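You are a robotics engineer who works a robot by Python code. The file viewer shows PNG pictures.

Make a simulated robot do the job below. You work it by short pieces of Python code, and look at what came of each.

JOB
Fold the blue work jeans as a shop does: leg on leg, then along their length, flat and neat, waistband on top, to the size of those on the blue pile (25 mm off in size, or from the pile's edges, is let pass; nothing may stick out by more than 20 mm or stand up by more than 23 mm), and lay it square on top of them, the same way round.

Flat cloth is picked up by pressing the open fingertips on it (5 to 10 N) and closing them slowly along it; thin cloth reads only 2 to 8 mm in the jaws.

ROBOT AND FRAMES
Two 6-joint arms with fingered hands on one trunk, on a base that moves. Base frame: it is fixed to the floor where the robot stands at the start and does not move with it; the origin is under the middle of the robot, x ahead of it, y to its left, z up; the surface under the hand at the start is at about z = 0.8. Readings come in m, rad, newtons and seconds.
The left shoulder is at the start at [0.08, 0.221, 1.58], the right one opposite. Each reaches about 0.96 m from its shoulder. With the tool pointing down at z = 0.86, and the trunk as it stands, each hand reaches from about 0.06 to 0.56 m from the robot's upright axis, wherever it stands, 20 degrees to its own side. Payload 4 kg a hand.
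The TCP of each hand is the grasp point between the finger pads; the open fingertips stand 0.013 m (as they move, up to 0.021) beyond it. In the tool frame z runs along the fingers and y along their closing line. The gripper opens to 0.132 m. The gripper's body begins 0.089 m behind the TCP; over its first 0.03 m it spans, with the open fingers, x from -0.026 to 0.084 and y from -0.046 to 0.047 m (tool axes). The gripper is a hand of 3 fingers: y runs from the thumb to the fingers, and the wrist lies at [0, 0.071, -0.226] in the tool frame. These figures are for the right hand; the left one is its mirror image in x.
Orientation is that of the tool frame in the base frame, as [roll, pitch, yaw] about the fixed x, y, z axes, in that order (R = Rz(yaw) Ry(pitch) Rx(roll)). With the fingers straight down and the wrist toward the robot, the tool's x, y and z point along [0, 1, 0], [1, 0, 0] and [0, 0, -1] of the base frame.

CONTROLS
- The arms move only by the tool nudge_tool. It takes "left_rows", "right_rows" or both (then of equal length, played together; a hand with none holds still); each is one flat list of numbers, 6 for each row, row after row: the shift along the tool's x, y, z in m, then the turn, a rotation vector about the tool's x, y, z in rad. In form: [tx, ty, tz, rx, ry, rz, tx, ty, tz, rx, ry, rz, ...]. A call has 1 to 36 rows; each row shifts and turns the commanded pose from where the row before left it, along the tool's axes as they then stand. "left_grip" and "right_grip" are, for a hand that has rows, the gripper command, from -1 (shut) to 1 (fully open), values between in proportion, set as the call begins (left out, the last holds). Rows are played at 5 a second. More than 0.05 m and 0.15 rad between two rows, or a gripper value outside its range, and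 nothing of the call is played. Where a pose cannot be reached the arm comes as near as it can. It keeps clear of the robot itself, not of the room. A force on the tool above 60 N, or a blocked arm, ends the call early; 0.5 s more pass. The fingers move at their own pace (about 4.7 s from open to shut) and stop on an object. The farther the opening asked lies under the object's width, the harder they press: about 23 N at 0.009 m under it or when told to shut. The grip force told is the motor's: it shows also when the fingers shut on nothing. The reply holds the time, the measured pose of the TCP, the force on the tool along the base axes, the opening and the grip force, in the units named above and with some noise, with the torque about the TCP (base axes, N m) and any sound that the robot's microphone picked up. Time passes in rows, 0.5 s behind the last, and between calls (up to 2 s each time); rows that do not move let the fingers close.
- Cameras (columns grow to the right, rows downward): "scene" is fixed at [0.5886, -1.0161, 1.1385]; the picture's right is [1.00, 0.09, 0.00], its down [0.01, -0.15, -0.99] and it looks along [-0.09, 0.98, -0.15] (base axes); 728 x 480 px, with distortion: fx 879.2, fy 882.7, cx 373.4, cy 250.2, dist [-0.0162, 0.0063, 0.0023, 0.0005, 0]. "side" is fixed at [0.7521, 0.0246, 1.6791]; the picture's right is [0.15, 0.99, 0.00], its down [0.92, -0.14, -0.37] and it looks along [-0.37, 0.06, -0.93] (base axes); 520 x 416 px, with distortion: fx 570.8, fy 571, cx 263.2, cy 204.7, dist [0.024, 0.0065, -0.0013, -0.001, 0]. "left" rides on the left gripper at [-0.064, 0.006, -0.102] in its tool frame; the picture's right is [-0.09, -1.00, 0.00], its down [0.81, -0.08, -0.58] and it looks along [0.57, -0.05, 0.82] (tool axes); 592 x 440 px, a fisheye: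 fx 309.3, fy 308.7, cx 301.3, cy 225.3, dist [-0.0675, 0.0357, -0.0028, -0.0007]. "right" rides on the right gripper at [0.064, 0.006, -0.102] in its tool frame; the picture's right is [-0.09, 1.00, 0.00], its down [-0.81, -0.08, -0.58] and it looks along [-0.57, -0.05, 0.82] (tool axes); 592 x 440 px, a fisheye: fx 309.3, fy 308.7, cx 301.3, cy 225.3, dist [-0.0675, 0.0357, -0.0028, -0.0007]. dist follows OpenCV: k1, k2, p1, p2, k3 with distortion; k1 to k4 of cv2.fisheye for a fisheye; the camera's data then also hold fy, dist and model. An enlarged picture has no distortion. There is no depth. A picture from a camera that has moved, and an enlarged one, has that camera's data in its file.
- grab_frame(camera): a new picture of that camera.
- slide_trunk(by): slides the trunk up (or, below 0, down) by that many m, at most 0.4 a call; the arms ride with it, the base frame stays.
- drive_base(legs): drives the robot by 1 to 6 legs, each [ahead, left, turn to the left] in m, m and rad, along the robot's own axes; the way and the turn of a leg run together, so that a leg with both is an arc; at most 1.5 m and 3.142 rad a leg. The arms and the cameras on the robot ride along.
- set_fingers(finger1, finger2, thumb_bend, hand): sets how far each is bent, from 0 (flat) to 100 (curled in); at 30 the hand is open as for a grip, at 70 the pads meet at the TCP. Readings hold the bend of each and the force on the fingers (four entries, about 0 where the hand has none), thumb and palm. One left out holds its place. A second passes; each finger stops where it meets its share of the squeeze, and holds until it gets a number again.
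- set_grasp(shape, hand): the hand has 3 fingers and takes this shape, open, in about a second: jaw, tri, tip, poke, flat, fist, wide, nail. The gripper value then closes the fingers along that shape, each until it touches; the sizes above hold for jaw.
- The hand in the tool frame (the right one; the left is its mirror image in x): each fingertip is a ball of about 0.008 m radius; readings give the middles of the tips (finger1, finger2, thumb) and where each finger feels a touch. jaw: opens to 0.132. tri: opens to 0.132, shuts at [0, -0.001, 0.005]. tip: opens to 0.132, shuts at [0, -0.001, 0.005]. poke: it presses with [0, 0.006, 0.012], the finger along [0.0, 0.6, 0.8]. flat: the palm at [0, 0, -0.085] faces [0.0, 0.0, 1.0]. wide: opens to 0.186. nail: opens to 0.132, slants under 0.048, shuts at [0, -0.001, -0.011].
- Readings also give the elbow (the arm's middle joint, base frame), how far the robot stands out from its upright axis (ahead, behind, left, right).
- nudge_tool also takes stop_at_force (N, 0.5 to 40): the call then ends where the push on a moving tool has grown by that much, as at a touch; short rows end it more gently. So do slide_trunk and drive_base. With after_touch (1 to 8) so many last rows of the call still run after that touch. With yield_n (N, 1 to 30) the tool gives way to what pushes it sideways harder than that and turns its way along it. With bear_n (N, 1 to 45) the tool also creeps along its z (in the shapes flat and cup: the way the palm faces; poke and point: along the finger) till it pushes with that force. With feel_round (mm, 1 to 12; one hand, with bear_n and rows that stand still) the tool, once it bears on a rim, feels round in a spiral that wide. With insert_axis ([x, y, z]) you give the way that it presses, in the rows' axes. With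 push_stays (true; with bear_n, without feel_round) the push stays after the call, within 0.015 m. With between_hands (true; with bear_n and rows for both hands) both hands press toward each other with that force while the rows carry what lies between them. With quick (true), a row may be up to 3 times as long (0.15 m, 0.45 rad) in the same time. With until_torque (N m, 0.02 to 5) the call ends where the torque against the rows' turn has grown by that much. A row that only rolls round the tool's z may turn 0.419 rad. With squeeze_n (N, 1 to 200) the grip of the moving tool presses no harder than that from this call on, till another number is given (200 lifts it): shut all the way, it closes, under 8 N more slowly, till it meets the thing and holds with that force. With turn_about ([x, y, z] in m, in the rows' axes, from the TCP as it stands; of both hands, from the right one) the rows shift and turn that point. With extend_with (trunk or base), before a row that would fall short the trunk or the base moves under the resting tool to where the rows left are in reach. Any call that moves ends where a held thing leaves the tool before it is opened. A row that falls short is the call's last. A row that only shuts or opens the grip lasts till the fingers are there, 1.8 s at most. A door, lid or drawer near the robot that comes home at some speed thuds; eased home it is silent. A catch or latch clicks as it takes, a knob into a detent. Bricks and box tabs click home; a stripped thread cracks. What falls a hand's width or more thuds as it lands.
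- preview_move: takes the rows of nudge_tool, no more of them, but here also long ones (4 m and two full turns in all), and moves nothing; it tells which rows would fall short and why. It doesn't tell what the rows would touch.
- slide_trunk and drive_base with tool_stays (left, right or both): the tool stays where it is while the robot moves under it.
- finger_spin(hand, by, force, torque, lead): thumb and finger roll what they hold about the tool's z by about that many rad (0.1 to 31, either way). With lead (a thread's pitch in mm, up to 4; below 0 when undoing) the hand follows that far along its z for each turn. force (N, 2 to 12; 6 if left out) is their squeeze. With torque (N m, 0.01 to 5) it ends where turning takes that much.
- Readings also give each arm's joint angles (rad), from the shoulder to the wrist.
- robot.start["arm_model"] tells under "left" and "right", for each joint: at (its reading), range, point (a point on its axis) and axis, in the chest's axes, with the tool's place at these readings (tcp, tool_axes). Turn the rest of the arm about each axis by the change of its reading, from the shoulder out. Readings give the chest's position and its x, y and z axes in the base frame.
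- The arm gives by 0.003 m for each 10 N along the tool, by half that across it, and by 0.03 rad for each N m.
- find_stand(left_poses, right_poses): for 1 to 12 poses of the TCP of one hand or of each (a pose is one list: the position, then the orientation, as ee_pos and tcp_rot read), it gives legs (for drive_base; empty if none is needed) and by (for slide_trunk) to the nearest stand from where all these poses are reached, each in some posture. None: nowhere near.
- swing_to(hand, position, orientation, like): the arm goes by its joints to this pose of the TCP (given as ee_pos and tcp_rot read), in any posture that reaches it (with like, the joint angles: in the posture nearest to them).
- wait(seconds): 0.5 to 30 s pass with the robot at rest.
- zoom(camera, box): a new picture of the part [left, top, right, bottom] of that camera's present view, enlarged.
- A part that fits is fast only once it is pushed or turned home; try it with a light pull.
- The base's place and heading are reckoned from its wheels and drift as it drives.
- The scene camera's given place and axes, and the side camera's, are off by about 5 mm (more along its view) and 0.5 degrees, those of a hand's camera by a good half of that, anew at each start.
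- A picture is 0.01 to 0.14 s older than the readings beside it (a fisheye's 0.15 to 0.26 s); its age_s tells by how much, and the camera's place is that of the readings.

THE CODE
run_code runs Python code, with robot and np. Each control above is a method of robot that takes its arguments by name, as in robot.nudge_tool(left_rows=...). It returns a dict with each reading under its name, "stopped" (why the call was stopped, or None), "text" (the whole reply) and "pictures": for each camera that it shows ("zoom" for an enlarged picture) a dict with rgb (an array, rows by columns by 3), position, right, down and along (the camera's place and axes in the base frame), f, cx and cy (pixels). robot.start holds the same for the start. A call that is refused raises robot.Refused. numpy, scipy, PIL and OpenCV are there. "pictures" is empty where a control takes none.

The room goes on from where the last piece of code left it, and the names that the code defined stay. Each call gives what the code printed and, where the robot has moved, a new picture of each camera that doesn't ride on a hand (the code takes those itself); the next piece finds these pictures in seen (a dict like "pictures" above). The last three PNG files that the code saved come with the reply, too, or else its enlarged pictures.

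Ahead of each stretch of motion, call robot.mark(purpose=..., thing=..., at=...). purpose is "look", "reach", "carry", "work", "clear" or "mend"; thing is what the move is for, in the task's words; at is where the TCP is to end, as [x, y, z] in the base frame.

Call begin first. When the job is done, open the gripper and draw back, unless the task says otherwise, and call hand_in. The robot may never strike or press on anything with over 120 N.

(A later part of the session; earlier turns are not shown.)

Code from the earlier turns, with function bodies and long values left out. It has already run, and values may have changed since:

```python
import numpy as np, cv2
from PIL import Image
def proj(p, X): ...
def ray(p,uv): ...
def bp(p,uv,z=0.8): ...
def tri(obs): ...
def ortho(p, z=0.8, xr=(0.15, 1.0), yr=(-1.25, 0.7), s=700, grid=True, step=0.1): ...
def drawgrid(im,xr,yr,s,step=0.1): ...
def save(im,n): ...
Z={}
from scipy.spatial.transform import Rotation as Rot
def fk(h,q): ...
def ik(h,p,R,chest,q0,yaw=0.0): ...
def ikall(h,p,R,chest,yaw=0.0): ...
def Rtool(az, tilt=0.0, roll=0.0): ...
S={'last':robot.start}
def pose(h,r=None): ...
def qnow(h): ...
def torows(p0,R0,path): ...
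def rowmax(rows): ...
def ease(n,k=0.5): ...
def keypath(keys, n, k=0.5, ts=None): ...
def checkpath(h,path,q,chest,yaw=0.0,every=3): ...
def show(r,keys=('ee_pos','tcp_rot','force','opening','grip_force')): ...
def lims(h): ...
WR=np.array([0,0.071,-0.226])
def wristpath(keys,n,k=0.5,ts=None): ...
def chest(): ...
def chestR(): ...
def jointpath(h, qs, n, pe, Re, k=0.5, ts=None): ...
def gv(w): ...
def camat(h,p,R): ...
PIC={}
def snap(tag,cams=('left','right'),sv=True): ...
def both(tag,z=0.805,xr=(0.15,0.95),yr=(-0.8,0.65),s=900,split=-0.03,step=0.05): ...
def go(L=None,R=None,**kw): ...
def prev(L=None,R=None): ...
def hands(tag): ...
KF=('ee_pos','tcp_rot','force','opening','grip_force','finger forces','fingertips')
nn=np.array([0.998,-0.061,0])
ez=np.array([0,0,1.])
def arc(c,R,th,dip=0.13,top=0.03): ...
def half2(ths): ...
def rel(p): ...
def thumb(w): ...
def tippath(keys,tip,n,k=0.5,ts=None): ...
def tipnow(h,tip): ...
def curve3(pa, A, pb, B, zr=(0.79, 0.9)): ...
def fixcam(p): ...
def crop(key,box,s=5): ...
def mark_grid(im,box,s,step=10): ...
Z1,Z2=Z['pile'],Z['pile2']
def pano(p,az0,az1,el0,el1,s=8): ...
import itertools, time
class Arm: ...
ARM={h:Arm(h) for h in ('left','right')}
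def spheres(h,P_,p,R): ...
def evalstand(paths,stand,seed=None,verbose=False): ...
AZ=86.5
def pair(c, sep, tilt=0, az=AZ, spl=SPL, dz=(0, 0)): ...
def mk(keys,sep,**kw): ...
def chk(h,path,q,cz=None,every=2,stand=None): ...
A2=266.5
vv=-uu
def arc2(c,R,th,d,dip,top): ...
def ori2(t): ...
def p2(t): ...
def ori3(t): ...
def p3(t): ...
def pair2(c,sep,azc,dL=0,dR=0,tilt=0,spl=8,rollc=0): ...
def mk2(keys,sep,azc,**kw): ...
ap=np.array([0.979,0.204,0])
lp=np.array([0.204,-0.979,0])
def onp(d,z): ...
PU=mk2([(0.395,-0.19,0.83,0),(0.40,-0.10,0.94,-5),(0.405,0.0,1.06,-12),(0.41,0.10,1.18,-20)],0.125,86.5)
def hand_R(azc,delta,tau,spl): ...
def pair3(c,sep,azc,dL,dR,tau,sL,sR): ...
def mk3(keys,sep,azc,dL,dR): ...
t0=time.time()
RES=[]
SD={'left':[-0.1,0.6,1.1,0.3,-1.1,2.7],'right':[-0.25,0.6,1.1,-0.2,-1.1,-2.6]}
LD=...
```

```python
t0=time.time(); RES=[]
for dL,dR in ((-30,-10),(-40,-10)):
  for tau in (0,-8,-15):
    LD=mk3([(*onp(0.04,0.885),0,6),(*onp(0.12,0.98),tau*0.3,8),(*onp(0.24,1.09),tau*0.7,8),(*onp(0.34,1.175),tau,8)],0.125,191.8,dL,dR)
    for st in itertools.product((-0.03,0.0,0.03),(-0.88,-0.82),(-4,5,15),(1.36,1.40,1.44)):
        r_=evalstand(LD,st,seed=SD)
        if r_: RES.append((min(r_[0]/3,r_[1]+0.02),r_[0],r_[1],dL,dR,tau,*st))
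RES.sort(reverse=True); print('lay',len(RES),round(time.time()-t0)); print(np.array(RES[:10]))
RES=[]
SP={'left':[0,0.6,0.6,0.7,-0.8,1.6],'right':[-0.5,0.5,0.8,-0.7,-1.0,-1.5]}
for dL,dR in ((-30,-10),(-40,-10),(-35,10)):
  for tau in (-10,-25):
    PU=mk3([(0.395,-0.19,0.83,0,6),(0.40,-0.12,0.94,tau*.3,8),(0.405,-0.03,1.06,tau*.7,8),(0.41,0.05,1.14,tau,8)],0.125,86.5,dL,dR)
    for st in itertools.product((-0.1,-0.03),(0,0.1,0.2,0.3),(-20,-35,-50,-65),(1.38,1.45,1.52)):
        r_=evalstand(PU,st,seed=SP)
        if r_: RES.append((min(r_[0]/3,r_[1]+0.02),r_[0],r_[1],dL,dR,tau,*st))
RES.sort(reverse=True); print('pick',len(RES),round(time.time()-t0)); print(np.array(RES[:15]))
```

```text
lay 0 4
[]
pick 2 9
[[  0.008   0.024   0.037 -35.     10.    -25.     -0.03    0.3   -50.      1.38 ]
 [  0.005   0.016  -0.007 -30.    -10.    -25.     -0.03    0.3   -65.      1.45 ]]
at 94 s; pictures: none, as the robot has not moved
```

```python
tau=-15
PU=mk3([(0.395,-0.19,0.83,0,6),(0.40,-0.12,0.94,tau*.3,8),(0.405,-0.03,1.06,tau*.7,8),(0.41,0.05,1.14,tau,8)],0.125,86.5,-35,-10)
for st in [(-0.03,0.1,-35,1.45),(-0.03,0.2,-50,1.45),(-0.1,0.1,-35,1.45)]:
    print(st); evalstand(PU,st,seed=SP,verbose=True)
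tau=-8
LD=mk3([(*onp(0.04,0.885),0,6),(*onp(0.12,0.98),tau*0.3,8),(*onp(0.24,1.09),tau*0.7,8),(*onp(0.34,1.175),tau,8)],0.125,191.8,-40,-10)
for st in [(0.0,-0.88,5,1.40),(0.03,-0.88,5,1.44)]:
    print(st); evalstand(LD,st,seed=SD,verbose=True)
```

```text
(-0.03, 0.1, -35, 1.45)
0 [-0.189  0.429  1.026  0.768 -1.466  1.643] [-0.631  0.107  1.495 -0.682 -1.68  -1.329] clr 0.028 col 0.115 err 0.000
1 [-0.042  0.276  1.553  0.874 -1.811  1.803] [-0.836  0.151  1.743 -0.815 -2.004 -1.378] clr 0.023 col 0.112 err 0.000
2 [ 0.179  0.241  1.948  1.127 -2.007  1.991] [-1.084  0.372  1.791 -1.119 -2.007 -1.562] clr 0.018 col 0.108 err 0.119
3 [ 0.417  0.316  2.109  1.473 -2.007  2.206] [-1.258  0.612  1.636 -1.373 -2.007 -1.696] clr -0.025 col 0.101 err 0.171
(-0.03, 0.2, -50, 1.45)
0 [-0.026  0.487  0.933  0.773 -1.373  1.69 ] [-0.634  0.309  1.225 -0.682 -1.463 -1.486] clr 0.042 col 0.121 err 0.000
1 [ 0.107  0.298  1.522  0.858 -1.722  1.868] [-0.813  0.271  1.581 -0.783 -1.78  -1.546] clr 0.041 col 0.115 err 0.000
2 [ 0.309  0.232  1.959  1.076 -2.007  2.047] [-1.046  0.394  1.736 -1.022 -2.007 -1.675] clr 0.051 col 0.109 err 0.032
3 [ 0.536  0.275  2.164  1.385 -2.007  2.24 ] [-1.235  0.567  1.692 -1.258 -2.007 -1.788] clr -0.004 col 0.102 err 0.093
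(-0.1, 0.1, -35, 1.45)
0 [-0.102  0.65   0.654  0.773 -1.417  1.475] [-0.628  0.31   1.223 -0.679 -1.625 -1.287] clr 0.020 col 0.121 err 0.000
1 [ 0.037  0.437  1.313  0.864 -1.819  1.69 ] [-0.805  0.332  1.493 -0.794 -1.935 -1.347] clr 0.004 col 0.116 err 0.000
2 [ 0.239  0.394  1.719  1.104 -2.007  1.884] [-1.016  0.519  1.539 -1.029 -2.007 -1.478] clr 0.017 col 0.112 err 0.082
3 [ 0.446  0.459  1.87   1.407 -2.007  2.075] [-1.175  0.737  1.387 -1.211 -2.007 -1.545] clr -0.015 col 0.105 err 0.134
(0.0, -0.88, 5, 1.4)
0 [-0.097  0.852  0.594  0.528 -0.839  2.456] [-0.263  1.103  0.22  -0.236 -0.545 -2.625] clr 0.056 col 0.159 err 0.065
1 [-0.117  0.533  1.43   0.412 -1.248  2.723] [-0.271  0.617  1.31  -0.112 -1.211 -2.764] clr 0.067 col 0.144 err 0.065
2 [-0.189  0.379  2.047  0.329 -1.612  2.919] [-0.316  0.441  1.965 -0.142 -1.637 -2.787] clr 0.067 col 0.134 err 0.065
3 [-0.291  0.398  2.418  0.261 -1.938  3.002] [-0.377  0.443  2.355 -0.21  -1.986 -2.826] clr 0.070 col 0.133 err 0.065
(0.03, -0.88, 5, 1.44)
0 [-0.097  0.729  0.706  0.533 -0.829  2.448] [-0.279  1.002  0.22  -0.261 -0.533 -2.59 ] clr 0.065 col 0.154 err 0.018
1 [-0.119  0.423  1.488  0.418 -1.201  2.703] [-0.29   0.511  1.37  -0.127 -1.168 -2.739] clr 0.067 col 0.138 err 0.018
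2 [-0.197  0.244  2.107  0.323 -1.54   2.9  ] [-0.344  0.314  2.025 -0.161 -1.573 -2.757] clr 0.067 col 0.127 err 0.018
3 [-0.311  0.231  2.494  0.237 -1.847  3.002] [-0.42   0.288  2.426 -0.236 -1.907 -2.789] clr 0.069 col 0.124 err 0.018
at 94 s; pictures: none, as the robot has not moved
```

```python
pL,pR=pose('left')[0],pose('right')[0]
Rr=keypath([[*pR,A2,-14,0],[0.37,0.02,0.91,A2+3,-5,0],[0.35,-0.22,0.95,A2+30,15,0],[0.33,-0.44,0.95,A2+65,22,0]],20,0.7)
L=keypath([[*pL,AZ,0,0],[0.472,0.4785,0.868,AZ,-2.3,0]],20,1.0)
chk('right',Rr,qnow('right'),every=0); chk('left',L,qnow('left'),every=0)
if prev(L,Rr):
    robot.mark(purpose='reach',thing='blue work jeans, waistband',at=[0.472,0.4785,0.82])
    r=show(go(L,Rr))
    r=show(robot.slide_trunk(by=-0.035))
    snap('p24',cams=('side','left'),sv=False)
    Image.fromarray(PIC['p24','left']['rgb']).resize((1184,880),Image.LANCZOS).save('a.png')
    save(ortho(PIC['p24','side'],0.815,(0.2,0.65),(-0.35,0.55),1400,step=0.05),'c.png')
    z3=robot.zoom(camera='scene',box=[110,290,460,480])['pictures']['zoom']; save(z3['rgb'],'b.png')
```

```text
right err 0.0000 margin 0.00 step 0.21
left err 0.0001 margin 0.18 step 0.02
L (20, np.float64(0.0022), np.float64(0.003))
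R (20, np.float64(0.0407), np.float64(0.093))
every row is in reach
t 99.2 stopped: None
  left {'ee_pos': [0.471, 0.4769, 0.8695], 'tcp_rot': [-3.098, 0.0, 3.081], 'force': [-0.2, 0.0, -0.1], 'opening': 0.0442, 'grip_force': 0.0}
  right {'ee_pos': [0.3314, -0.4406, 0.9498], 'tcp_rot': [2.761, 0.002, 1.071], 'force': [0.3, 1.1, 1.2], 'opening': 0.0838, 'grip_force': 0.1}
  chest [0.0028, 0.0009, 1.5602] base [0.001, -0.0006, 0.0]
t 100.1 stopped: None
  left {'ee_pos': [0.4718, 0.4766, 0.8347], 'tcp_rot': [-3.098, 0.0, 3.081], 'force': [0.2, 0.6, -0.2], 'opening': 0.0442, 'grip_force': 0.1}
  right {'ee_pos': [0.3316, -0.4408, 0.9158], 'tcp_rot': [2.761, 0.002, 1.071], 'force': [0.9, 0.0, 2.4], 'opening': 0.0838, 'grip_force': 0.0}
  chest [0.0032, 0.0009, 1.525] base [0.001, -0.0006, 0.0]
at 100 s; pictures: scene, side, a.png, c.png, b.png
```

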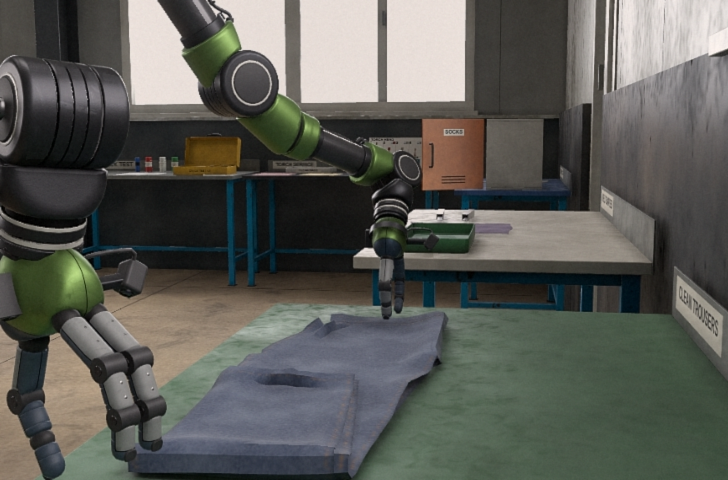

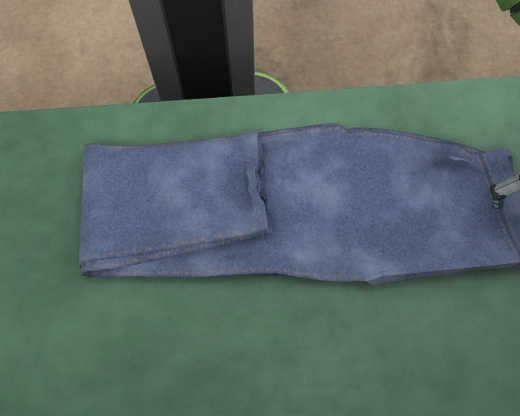

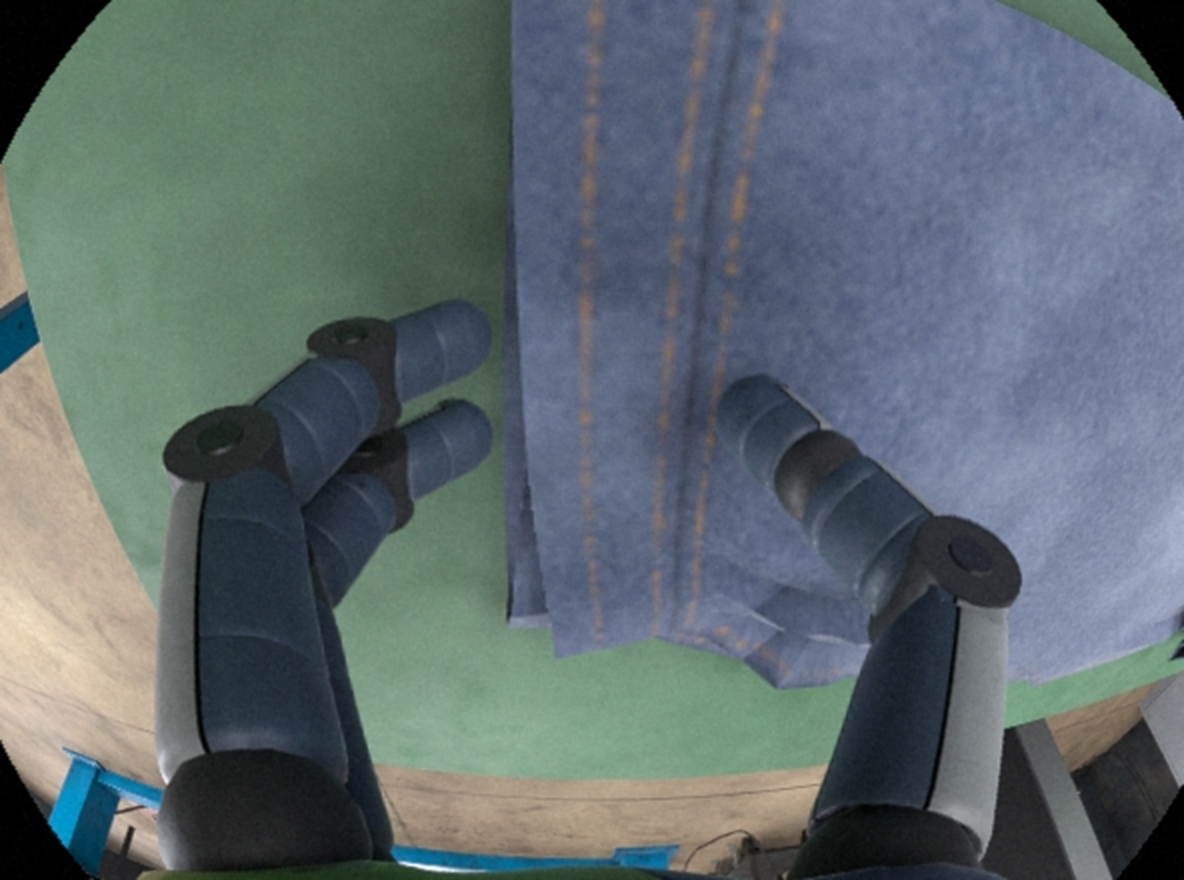

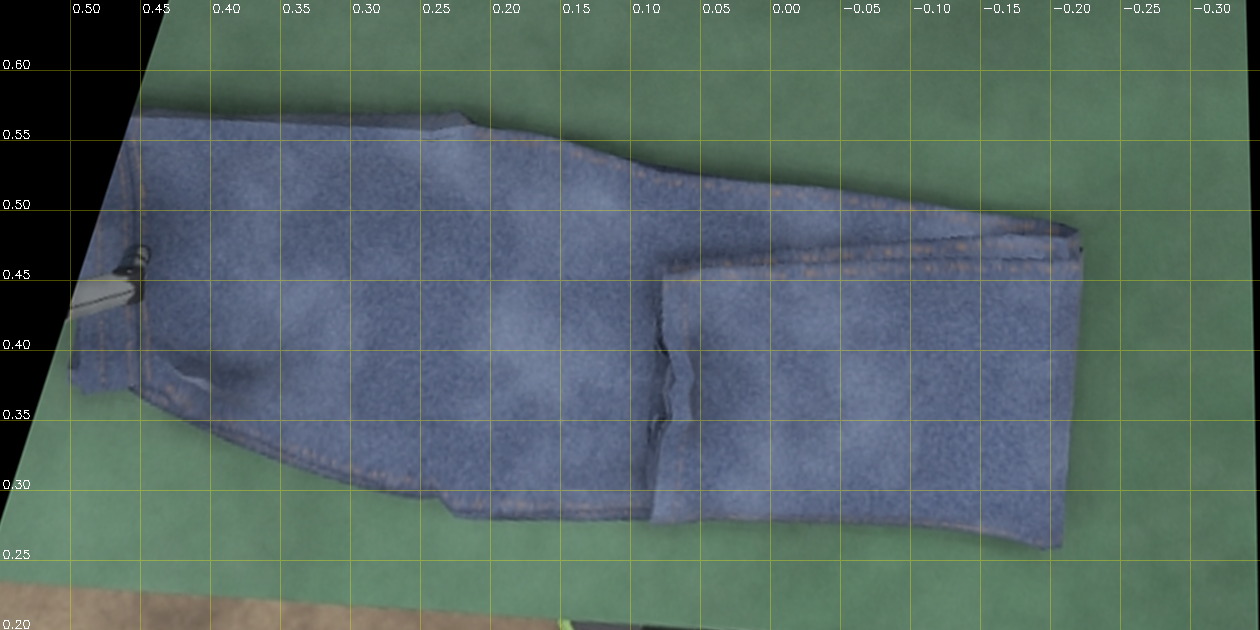

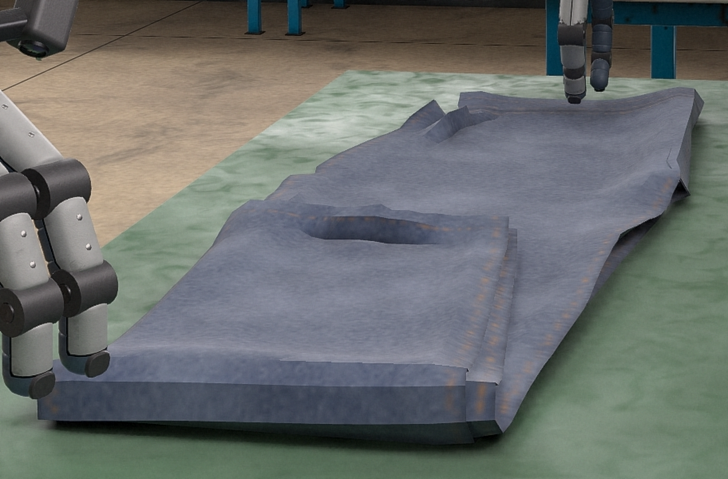

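```python
def aty(p,uv,y):
    d=ray(p,uv); t=(y-p['position'][1])/d[:,1]; return p['position']+d*t[:,None]
zf=fixcam(z3)
for nm,uv,y in [('knee top inner',(465,367),-0.20),('knee front top',(465,385),-0.219),('knee front bottom',(465,423),-0.219),('knee foot',(497,437),-0.205),('knee top outer',(45,365),-0.19),('knee front top outer',(42,385),-0.205),
                ('hem step top',(370,216),0.062),('hem step foot',(370,240),0.055),('hem corner',(510,217),0.078),('waist ridge',(460,108),0.43),('waist edge raised',(436,100),0.42),('waist fold top',(695,89),0.49),('waist mid',(600,100),0.497)]:
    print(nm,aty(zf,uv,y)[0])
print(proj(zf,tipnow('left',np.array(S['last']['left_fingertips'][2]))))
```

```text
knee top inner [ 0.47  -0.2    0.835]
knee front top [ 0.473 -0.219  0.834]
knee front bottom [ 0.473 -0.219  0.816]
knee foot [ 0.486 -0.205  0.804]
knee top outer [ 0.263 -0.19   0.825]
knee front top outer [ 0.267 -0.205  0.821]
hem step top [0.374 0.062 0.833]
hem step foot [0.375 0.055 0.819]
hem corner [0.459 0.078 0.83 ]
waist ridge [0.376 0.43  0.821]
waist edge raised [0.358 0.42  0.829]
waist fold top [0.566 0.49  0.828]
waist mid [0.486 0.497 0.815]
[576.951  92.74 ]
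at 100 s; pictures: none, as the robot has not moved
```

```python
pR=pose('right')[0]
A3=362.5
def knee(x,ins): return np.array([x,-0.205-(x-0.26)*0.076+ins,0])
k1=knee(0.352,0.018)
Rr=keypath([[*pR,331.5,22,0],[*(k1+ez*0.885-vv*0.03),A3-4,4,0],[*(k1+ez*0.855),A3,0,0],[*(k1+ez*0.828),A3,0,0]],14,0.7,ts=[0,3,4,5])
chk('right',Rr,qnow('right'),every=0)
if prev(None,Rr):
    robot.mark(purpose='work',thing='blue work jeans, pat the knee fold flat',at=list(k1+ez*0.822))
    r=show(go(None,Rr,stop_at_force=None) if False else go(None,Rr))
    r=show(robot.nudge_tool(right_rows=[0]*36,bear_n=10))
    snap('p25',cams=('right',))
    z3=robot.zoom(camera='scene',box=[110,290,460,480])['pictures']['zoom']; save(z3['rgb'],'b.png')
```

```text
right err 0.0842 margin 0.00 step 0.12
R (14, np.float64(0.0341), np.float64(0.087))
right hand would fall short: row 2, 3, 4, 5, 6, 7, 8 (row 2: joint 5 at its end (1 is at the shoulder); short by 0.012 m and 0.035 rad; the last pose is in reach with the trunk moved by 0.05 m; with extend_with the robot looks for a place from which the rows are in reach)
at 100 s; pictures: scene, side
```

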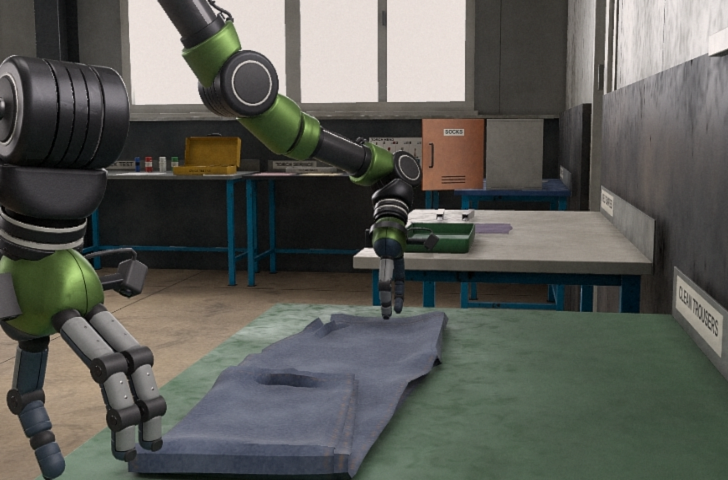

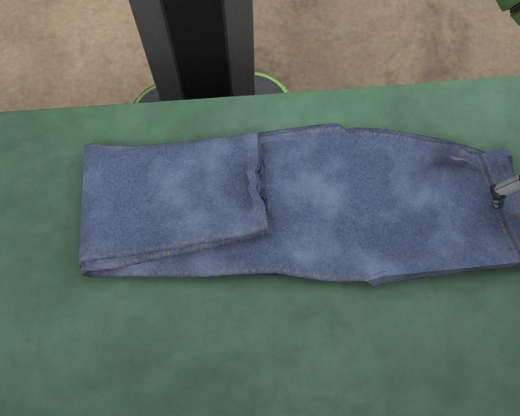

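```python
for cz in (1.525,1.56,1.58):
    for x in (0.352,0.40):
        for z,tl in ((0.822,0),(0.822,4),(0.86,6)):
            q,e,_,_,_=ARM['right'].ik(knee(x,0.018)+ez*z-np.array([0.003,0,cz]),Rtool(A3,tl,0),qnow('right'),it=80); print(cz,x,z,tl,q,round(e,4))
```

```text
1.525 0.352 0.822 0 [-0.088 -0.056  1.437  0.033 -2.007  0.05 ] 0.0285
1.525 0.352 0.822 4 [-0.09  -0.102  1.495  0.03  -2.007  0.051] 0.0067
1.525 0.352 0.86 6 [-0.091 -0.148  1.662  0.031 -2.007  0.055] 0.0397
1.525 0.4 0.822 0 [-0.068  0.076  1.286  0.018 -2.007  0.027] 0.0218
1.525 0.4 0.822 4 [-0.069  0.027  1.356  0.016 -2.007  0.027] 0.0031
1.525 0.4 0.86 6 [-0.069 -0.021  1.532  0.017 -2.007  0.03 ] 0.0387
1.56 0.352 0.822 0 [-0.088 -0.021  1.288  0.031 -1.969  0.046] 0.0001
1.56 0.352 0.822 4 [-0.09  -0.069  1.354  0.029 -1.916  0.047] 0.0
1.56 0.352 0.86 6 [-0.091 -0.127  1.534  0.029 -2.004  0.052] 0.0
1.56 0.4 0.822 0 [-0.068  0.116  1.127  0.017 -1.944  0.025] 0.0001
1.56 0.4 0.822 4 [-0.069  0.063  1.206  0.016 -1.901  0.025] 0.0001
1.56 0.4 0.86 6 [-0.069  0.001  1.401  0.016 -1.998  0.028] 0.0
1.58 0.352 0.822 0 [-0.088  0.005  1.195  0.03  -1.901  0.044] 0.0001
1.58 0.352 0.822 4 [-0.09  -0.045  1.264  0.028 -1.851  0.045] 0.0001
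1.58 0.352 0.86 6 [-0.091 -0.111  1.457  0.029 -1.943  0.05 ] 0.0
1.58 0.4 0.822 0 [-0.068  0.148  1.019  0.016 -1.87   0.023] 0.0
1.58 0.4 0.822 4 [-0.069  0.091  1.107  0.015 -1.83   0.024] 0.0001
1.58 0.4 0.86 6 [-0.069  0.018  1.32   0.015 -1.935  0.027] 0.0
at 100 s; pictures: none, as the robot has not moved
```

```python
robot.mark(purpose='work',thing='blue work jeans, pat the knee fold flat',at=list(k1+ez*0.822))
r=show(robot.slide_trunk(by=0.045))
pR=pose('right')[0]
Rr=keypath([[*pR,331.5,22,0],[*(k1+ez*0.89-vv*0.04),A3-5,16,0],[*(k1+ez*0.858),A3,6,0],[*(k1+ez*0.828),A3,0,0]],14,0.7,ts=[0,3,4,5])
chk('right',Rr,qnow('right'),every=0)
if prev(None,Rr):
    r=show(go(None,Rr))
    r=show(robot.nudge_tool(right_rows=[0]*36,bear_n=10))
    snap('p25',cams=('right',))
    z3=robot.zoom(camera='scene',box=[110,290,460,480])['pictures']['zoom']; save(z3['rgb'],'b.png')
```

```text
t 101.3 stopped: None
  left {'ee_pos': [0.472, 0.4772, 0.8794], 'tcp_rot': [-3.1, 0.0, 3.081], 'force': [-0.1, 0.3, -0.7], 'opening': 0.0442, 'grip_force': 0.1}
  right {'ee_pos': [0.3315, -0.4405, 0.96], 'tcp_rot': [2.763, 0.002, 1.071], 'force': [0.7, 1.0, 0.4], 'opening': 0.0838, 'grip_force': 0.1}
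  chest [0.0031, 0.001, 1.5705] base [0.001, -0.0006, 0.0]
right err 0.0001 margin 0.03 step 0.12
R (14, np.float64(0.0332), np.float64(0.094))
every row is in reach
t 104.6 stopped: None
  left {'ee_pos': [0.4716, 0.4773, 0.8793], 'tcp_rot': [-3.098, 0.0, 3.08], 'force': [-0.2, 0.0, -0.6], 'opening': 0.0442, 'grip_force': 0.0}
  right {'ee_pos': [0.3508, -0.1936, 0.8285], 'tcp_rot': [3.136, 0.002, 1.62], 'force': [0.0, -0.4, 1.5], 'opening': 0.0835, 'grip_force': 0.1}
  chest [0.0031, 0.0015, 1.5705] base [0.001, -0.0006, 0.0]
t 106.1 stopped: None
  left {'ee_pos': [0.4713, 0.4775, 0.8793], 'tcp_rot': [-3.098, 0.0, 3.08], 'force': [-0.2, 0.2, -0.9], 'opening': 0.0442, 'grip_force': 0.1}
  right {'ee_pos': [0.3513, -0.1936, 0.8244], 'tcp_rot': [3.133, 0.002, 1.62], 'force': [-0.6, 0.0, 8.5], 'opening': 0.0845, 'grip_force': 0.1}
  chest [0.0022, 0.0019, 1.5705] base [0.001, -0.0006, 0.0]
at 106 s; pictures: scene, side, p25_right.png, b.png
```

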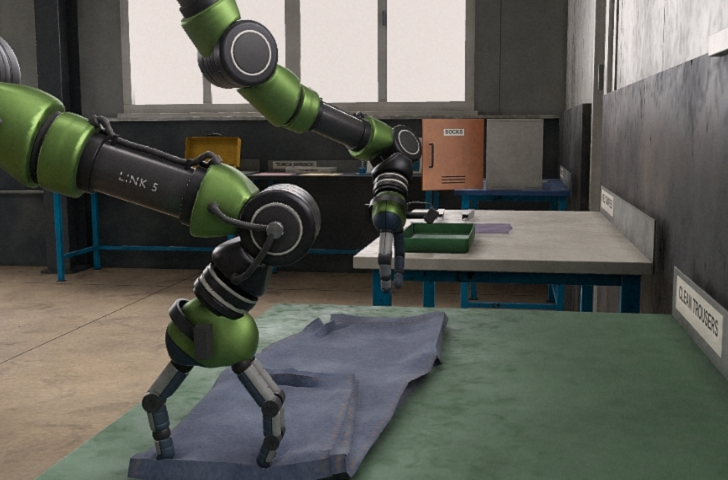

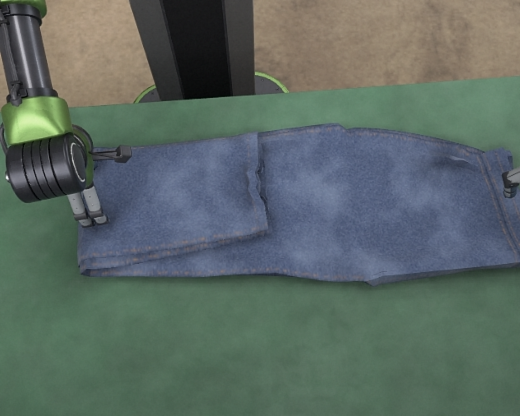

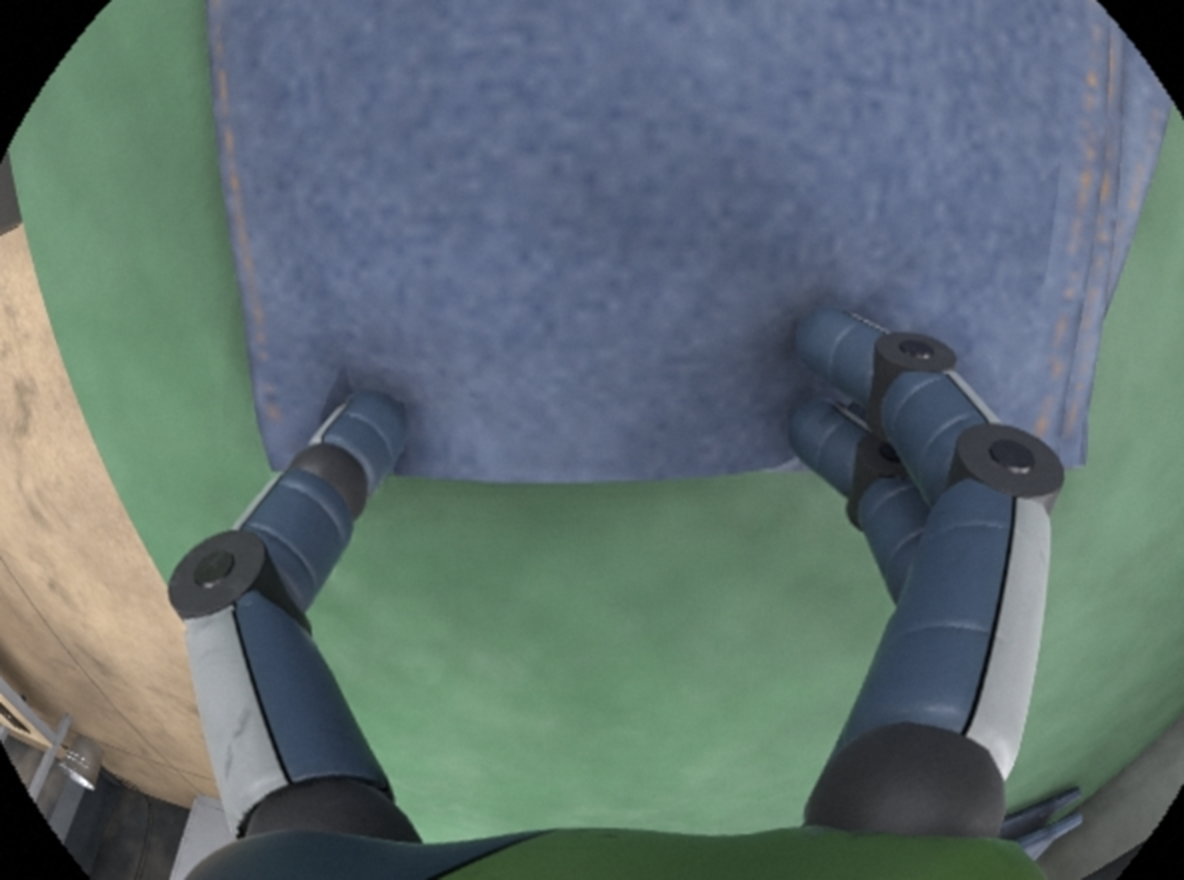

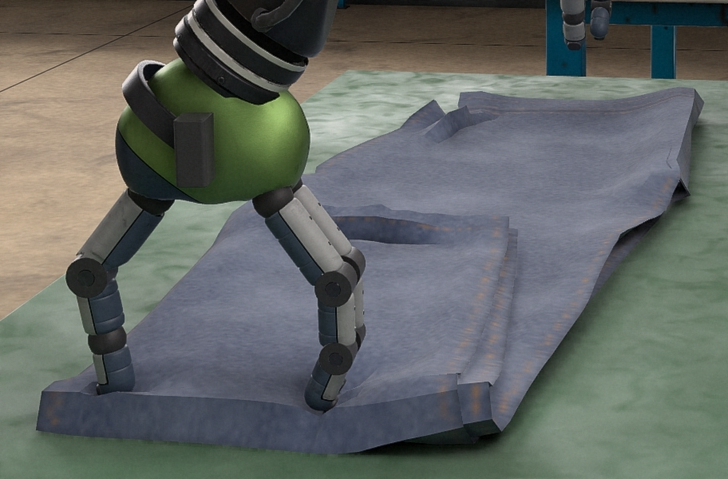

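```python
pR=pose('right')[0]; k2=knee(0.404,0.016)
Rr=keypath([[*pR,A3,0,0],[*(k1+ez*0.852+nn*0.006),A3,2,0],[*(k2+ez*0.854-nn*0.006),A3,2,0],[*(k2+ez*0.828),A3,0,0]],9,0.5)
robot.mark(purpose='work',thing='blue work jeans, pat the knee fold flat',at=list(k2+ez*0.823))
r=show(go(None,Rr))
r=show(robot.nudge_tool(right_rows=[0]*36,bear_n=10))
pR=pose('right')[0]
Rr=keypath([[*pR,A3,0,0],[*(k2+ez*0.86-vv*0.005),A3,6,0],[0.36,-0.34,0.93,A3+12,22,0],[0.33,-0.44,0.98,A3+20,32,0]],14,0.7)
chk('right',Rr,qnow('right'),every=0)
if prev(None,Rr):
    robot.mark(purpose='clear',thing='blue work jeans',at=[0.33,-0.44,0.98])
    r=show(go(None,Rr))
z3=robot.zoom(camera='scene',box=[110,290,460,480])['pictures']['zoom']; save(z3['rgb'],'b.png')
snap('p26',cams=('right',))
```

```text
t 108.5 stopped: None
  left {'ee_pos': [0.4713, 0.4775, 0.8793], 'tcp_rot': [-3.098, 0.0, 3.08], 'force': [0.0, 0.2, -0.4], 'opening': 0.0442, 'grip_force': 0.0}
  right {'ee_pos': [0.4033, -0.2003, 0.8262], 'tcp_rot': [-3.138, 0.004, 1.618], 'force': [-0.2, 0.3, 4.1], 'opening': 0.0835, 'grip_force': 0.2}
  chest [0.003, 0.0018, 1.5706] base [0.001, -0.0006, 0.0]
t 110.1 stopped: None
  left {'ee_pos': [0.4713, 0.4775, 0.8793], 'tcp_rot': [-3.098, 0.0, 3.08], 'force': [0.2, 0.4, -0.9], 'opening': 0.0442, 'grip_force': 0.1}
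  right {'ee_pos': [0.4037, -0.2005, 0.8246], 'tcp_rot': [3.141, 0.003, 1.616], 'force': [-2.4, 1.1, 8.8], 'opening': 0.0835, 'grip_force': 0.0}
  chest [0.0024, 0.002, 1.5705] base [0.001, -0.0006, 0.0]
right err 0.0000 margin 0.04 step 0.19
R (14, np.float64(0.0366), np.float64(0.073))
every row is in reach
t 113.3 stopped: None
  left {'ee_pos': [0.4716, 0.4767, 0.8796], 'tcp_rot': [-3.1, 0.0, 3.081], 'force': [-0.2, 0.5, -0.7], 'opening': 0.0442, 'grip_force': 0.1}
  right {'ee_pos': [0.3301, -0.4409, 0.9757], 'tcp_rot': [2.59, -0.01, 1.963], 'force': [1.1, 1.3, 1.5], 'opening': 0.0861, 'grip_force': 0.0}
  chest [0.0028, 0.0006, 1.5705] base [0.001, -0.0006, 0.0]
at 113 s; pictures: scene, side, b.png, p26_right.png
```

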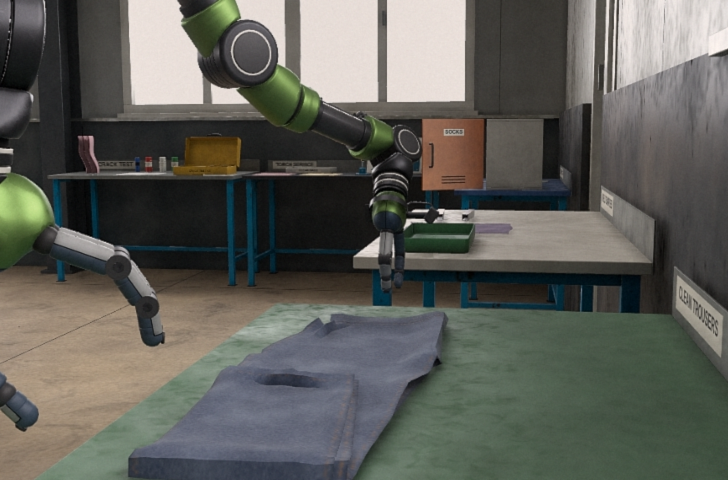

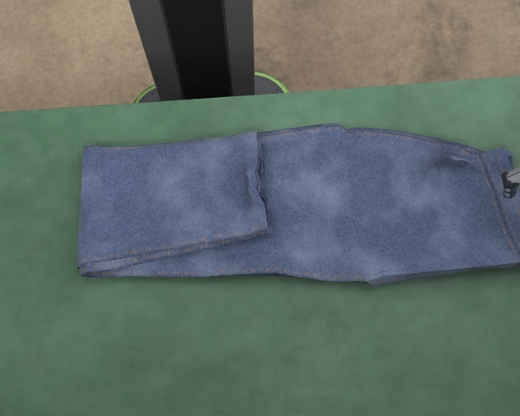

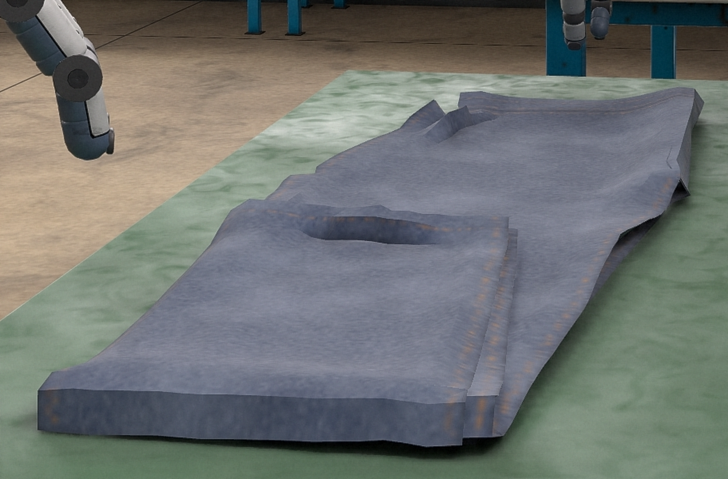

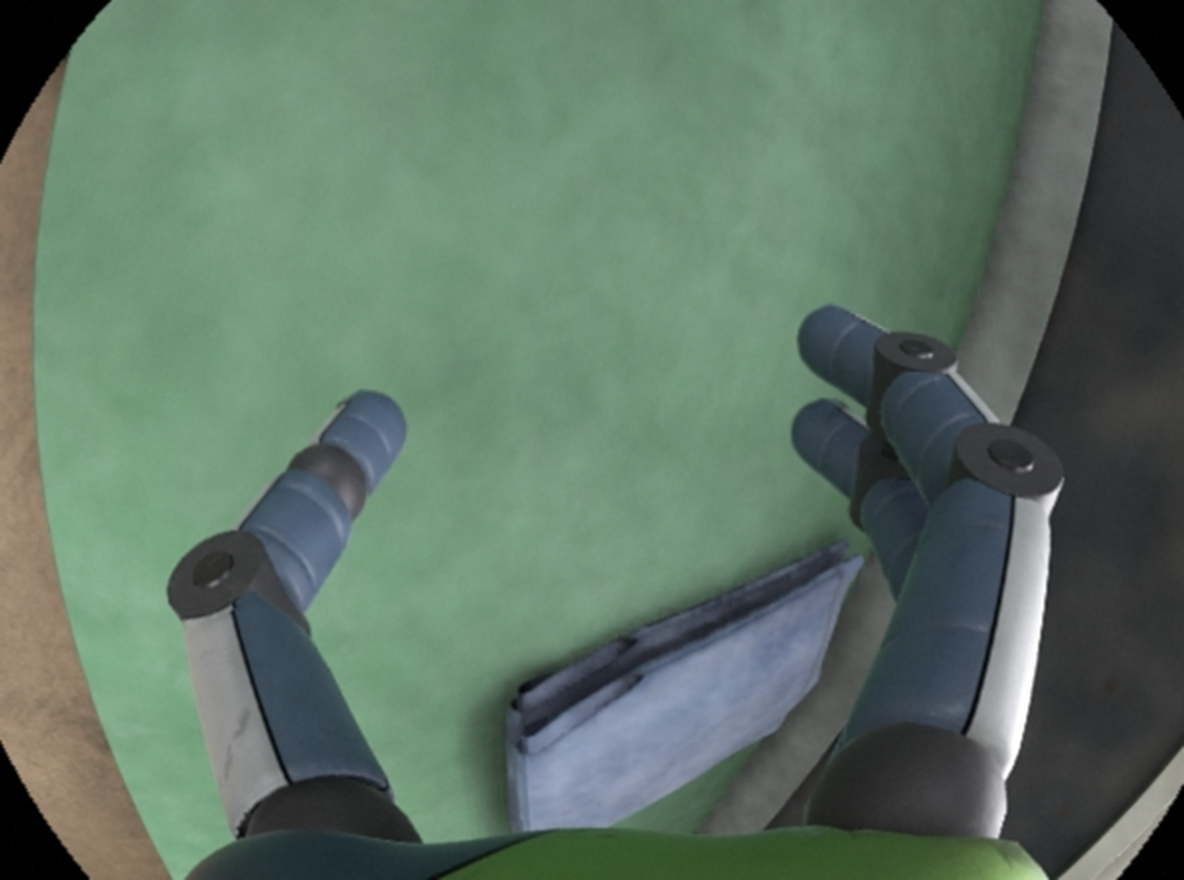

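```python
Z['pile3']=robot.zoom(camera='right',box=[240,255,445,430])['pictures']['zoom']; save(Z['pile3']['rgb'],'pile3.png')
robot.mark(purpose='reach',thing='blue work jeans, waistband',at=[0.472,0.477,0.817])
r=show(robot.slide_trunk(by=-0.045))
pL=pose('left')[0]
r=show(go(keypath([[*pL,AZ,-2.3,0],[0.472,0.477,0.8185,AZ,-2.3,0]],3,0.3)))
robot.mark(purpose='work',thing='blue work jeans, pinch the waistband',at=[0.471,0.458,0.817])
r=show(robot.nudge_tool(left_rows=[0]*6*4,bear_n=5))
r=show(robot.nudge_tool(left_rows=[0,-0.0026,0,0,0,0]*7+[0]*6*4,bear_n=5,left_grip=-1,squeeze_n=10),keys=KF)
snap('p27',cams=('left',))
z3=robot.zoom(camera='scene',box=[300,270,460,370])['pictures']['zoom']; save(z3['rgb'],'b.png')
```

```text
t 114.3 stopped: None
  left {'ee_pos': [0.4715, 0.477, 0.8344], 'tcp_rot': [-3.1, 0.0, 3.081], 'force': [0.0, 0.4, 0.1], 'opening': 0.0442, 'grip_force': 0.1}
  right {'ee_pos': [0.3303, -0.441, 0.9313], 'tcp_rot': [2.592, -0.009, 1.962], 'force': [1.4, 0.4, 2.0], 'opening': 0.0861, 'grip_force': 0.0}
  chest [0.0031, 0.0008, 1.5249] base [0.001, -0.0006, 0.0]
t 115.3 stopped: None
  left {'ee_pos': [0.4722, 0.4772, 0.819], 'tcp_rot': [-3.098, 0.0, 3.081], 'force': [-0.6, 0.3, 1.1], 'opening': 0.0445, 'grip_force': 0.1}
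  right {'ee_pos': [0.3302, -0.4407, 0.9314], 'tcp_rot': [2.592, -0.009, 1.962], 'force': [0.9, 0.4, 1.3], 'opening': 0.0861, 'grip_force': 0.0}
  chest [0.0027, 0.0009, 1.5254] base [0.001, -0.0006, 0.0]
t 116.4 stopped: None
  left {'ee_pos': [0.4722, 0.4772, 0.8173], 'tcp_rot': [-3.096, 0.0, 3.081], 'force': [-0.2, 0.4, 3.5], 'opening': 0.0451, 'grip_force': 0.1}
  right {'ee_pos': [0.33, -0.4408, 0.9312], 'tcp_rot': [2.59, -0.009, 1.962], 'force': [1.0, 0.2, 1.7], 'opening': 0.0861, 'grip_force': 0.1}
  chest [0.0022, 0.0005, 1.5254] base [0.001, -0.0006, 0.0]
t 119.1 stopped: None
  left {'ee_pos': [0.4719, 0.4587, 0.8184], 'tcp_rot': [-3.098, 0.002, 3.081], 'force': [-0.6, 1.7, 3.3], 'opening': 0.0042, 'grip_force': 10.0, 'finger forces': [0.0, 0.0, 0.0, 0.0, 0.0, 0.1], 'fingertips': [[-0.0125, 0.0052, 0.0054], [0.0118, 0.0044, 0.0064], [-0.0006, -0.0163, 0.0027]]}
  right {'ee_pos': [0.33, -0.441, 0.9312], 'tcp_rot': [2.592, -0.009, 1.962], 'force': [1.1, 0.2, 1.6], 'opening': 0.0861, 'grip_force': 0.1, 'finger forces': [0.0, 0.0, 0.0, 0.1, 0.0, 0.0], 'fingertips': [[0.0122, 0.0496, 0.0047], [-0.0121, 0.0512, 0.0043], [0.0003, -0.0511, 0.0042]]}
  chest [0.0022, 0.0004, 1.5254] base [0.001, -0.0006, 0.0]
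at 119 s; pictures: scene, side, pile3.png, p27_left.png, b.png
```

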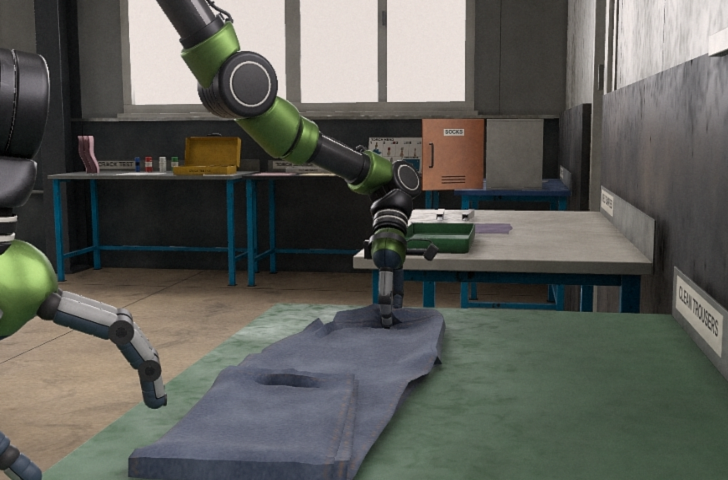

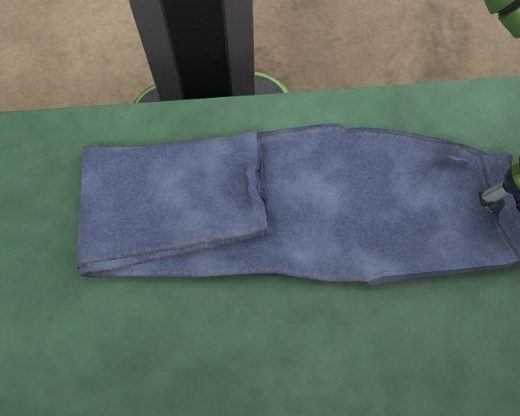

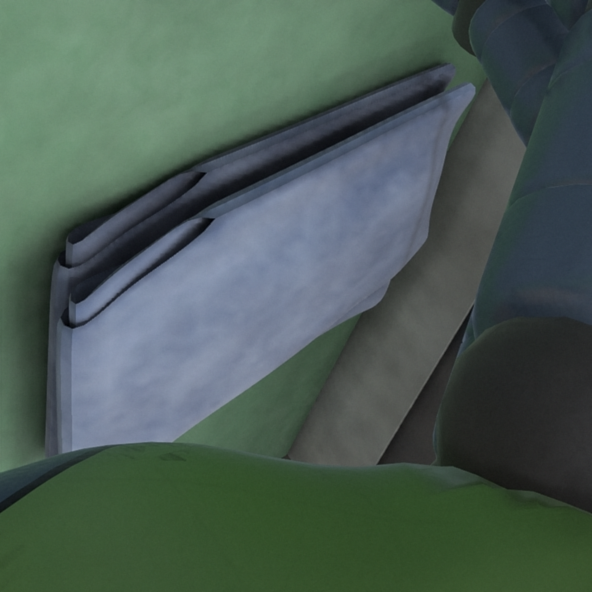

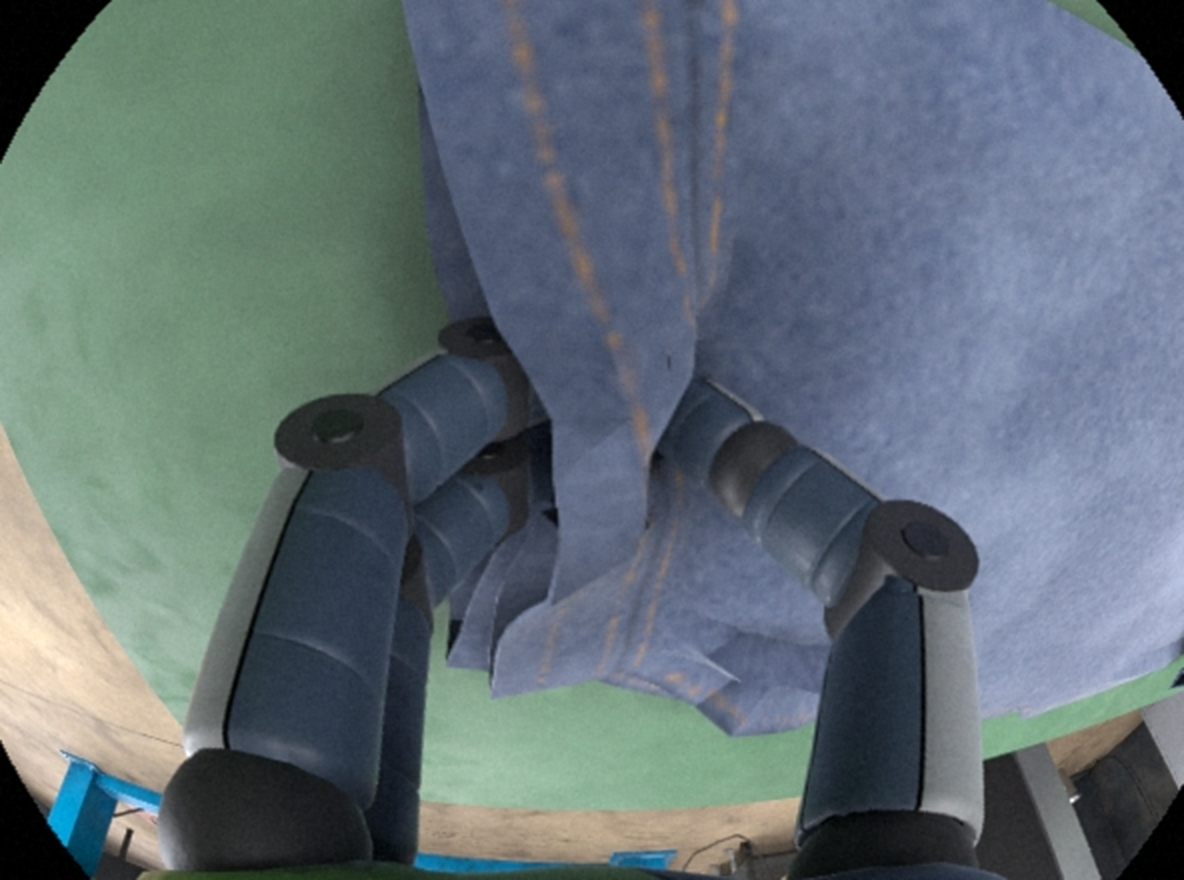

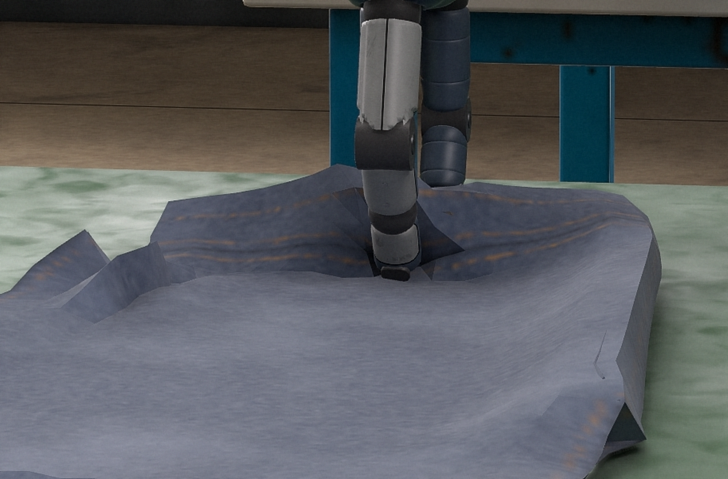

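```python
Z3=Z['pile3']
PT={'top far-left':[(Z1,(471,193)),(Z2,(344,95)),(Z3,(472,85))],'low far-left':[(Z1,(477,160)),(Z2,(332,59)),(Z3,(451,65))],
    'top notch':[(Z1,(153,256)),(Z2,(110,411)),(Z3,(213,219))],
    'top near-left(outer leg)':[(Z1,(60,299)),(Z2,(72,505)),(Z3,(70,329))],
    'waist right end':[(Z1,(497,314)),(Z3,(427,240))],'knee right':[(Z1,(466,343)),(Z3,(384,297))]}
for k,v in PT.items():
    X,e=tri(v); print(k,X,np.round(e,4),'along %.3f lateral %.3f'%(X@ap,X@lp))
g3=pose('left')[0].copy(); R3=0.323; c3=g3-vv*R3
def ori3(t): return Rtool(AZ,np.interp(t,[0,30,90,135,180],[-2.3,10,26,30,22]),np.interp(t,[0,40,90,130,170],[0,-11,-20,-12,0]))
def p3(t): return arc2(c3,R3-0.004*max(t-90,0)/90,t,-vv,0.16 if t<90 else 0.19,0.06)+ez*0.035*max(t-90,0)/90
L=[(p3(t),ori3(t)) for t in 90*ease(19,0.6)]
chk('left',L,qnow('left'),every=0)
if prev(L):
    robot.mark(purpose='work',thing='blue work jeans, fold the waist third over',at=list(L[-1][0]))
    r=show(go(L))
    snap('p28',cams=('left',))
```

```text
top far-left [ 0.79  -0.647  0.834] [0.001 0.001 0.002] along 0.642 lateral 0.795
low far-left [ 0.802 -0.649  0.806] [0.001 0.001 0.001] along 0.653 lateral 0.799
top notch [ 0.528 -0.706  0.842] [0.    0.001 0.   ] along 0.373 lateral 0.799
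top near-left(outer leg) [ 0.435 -0.757  0.848] [0.002 0.001 0.002] along 0.271 lateral 0.830
waist right end [ 0.826 -0.826  0.847] [0.001 0.001] along 0.640 lateral 0.977
knee right [ 0.805 -0.897  0.843] [0. 0.] along 0.605 lateral 1.042
left err 0.0001 margin 0.07 step 0.16
L (19, np.float64(0.0291), np.float64(0.05))
every row is in reach
t 124.2 stopped: None
  left {'ee_pos': [0.4515, 0.1355, 1.1179], 'tcp_rot': [2.66, 0.306, 2.916], 'force': [-0.4, 0.8, -2.8], 'opening': 0.0026, 'grip_force': 9.7}
  right {'ee_pos': [0.3302, -0.4416, 0.9308], 'tcp_rot': [2.59, -0.01, 1.963], 'force': [0.7, 0.5, 1.1], 'opening': 0.0861, 'grip_force': 0.0}
  chest [0.0021, -0.0007, 1.5254] base [0.001, -0.0006, 0.0]
at 125 s; pictures: scene, side, p28_left.png
```

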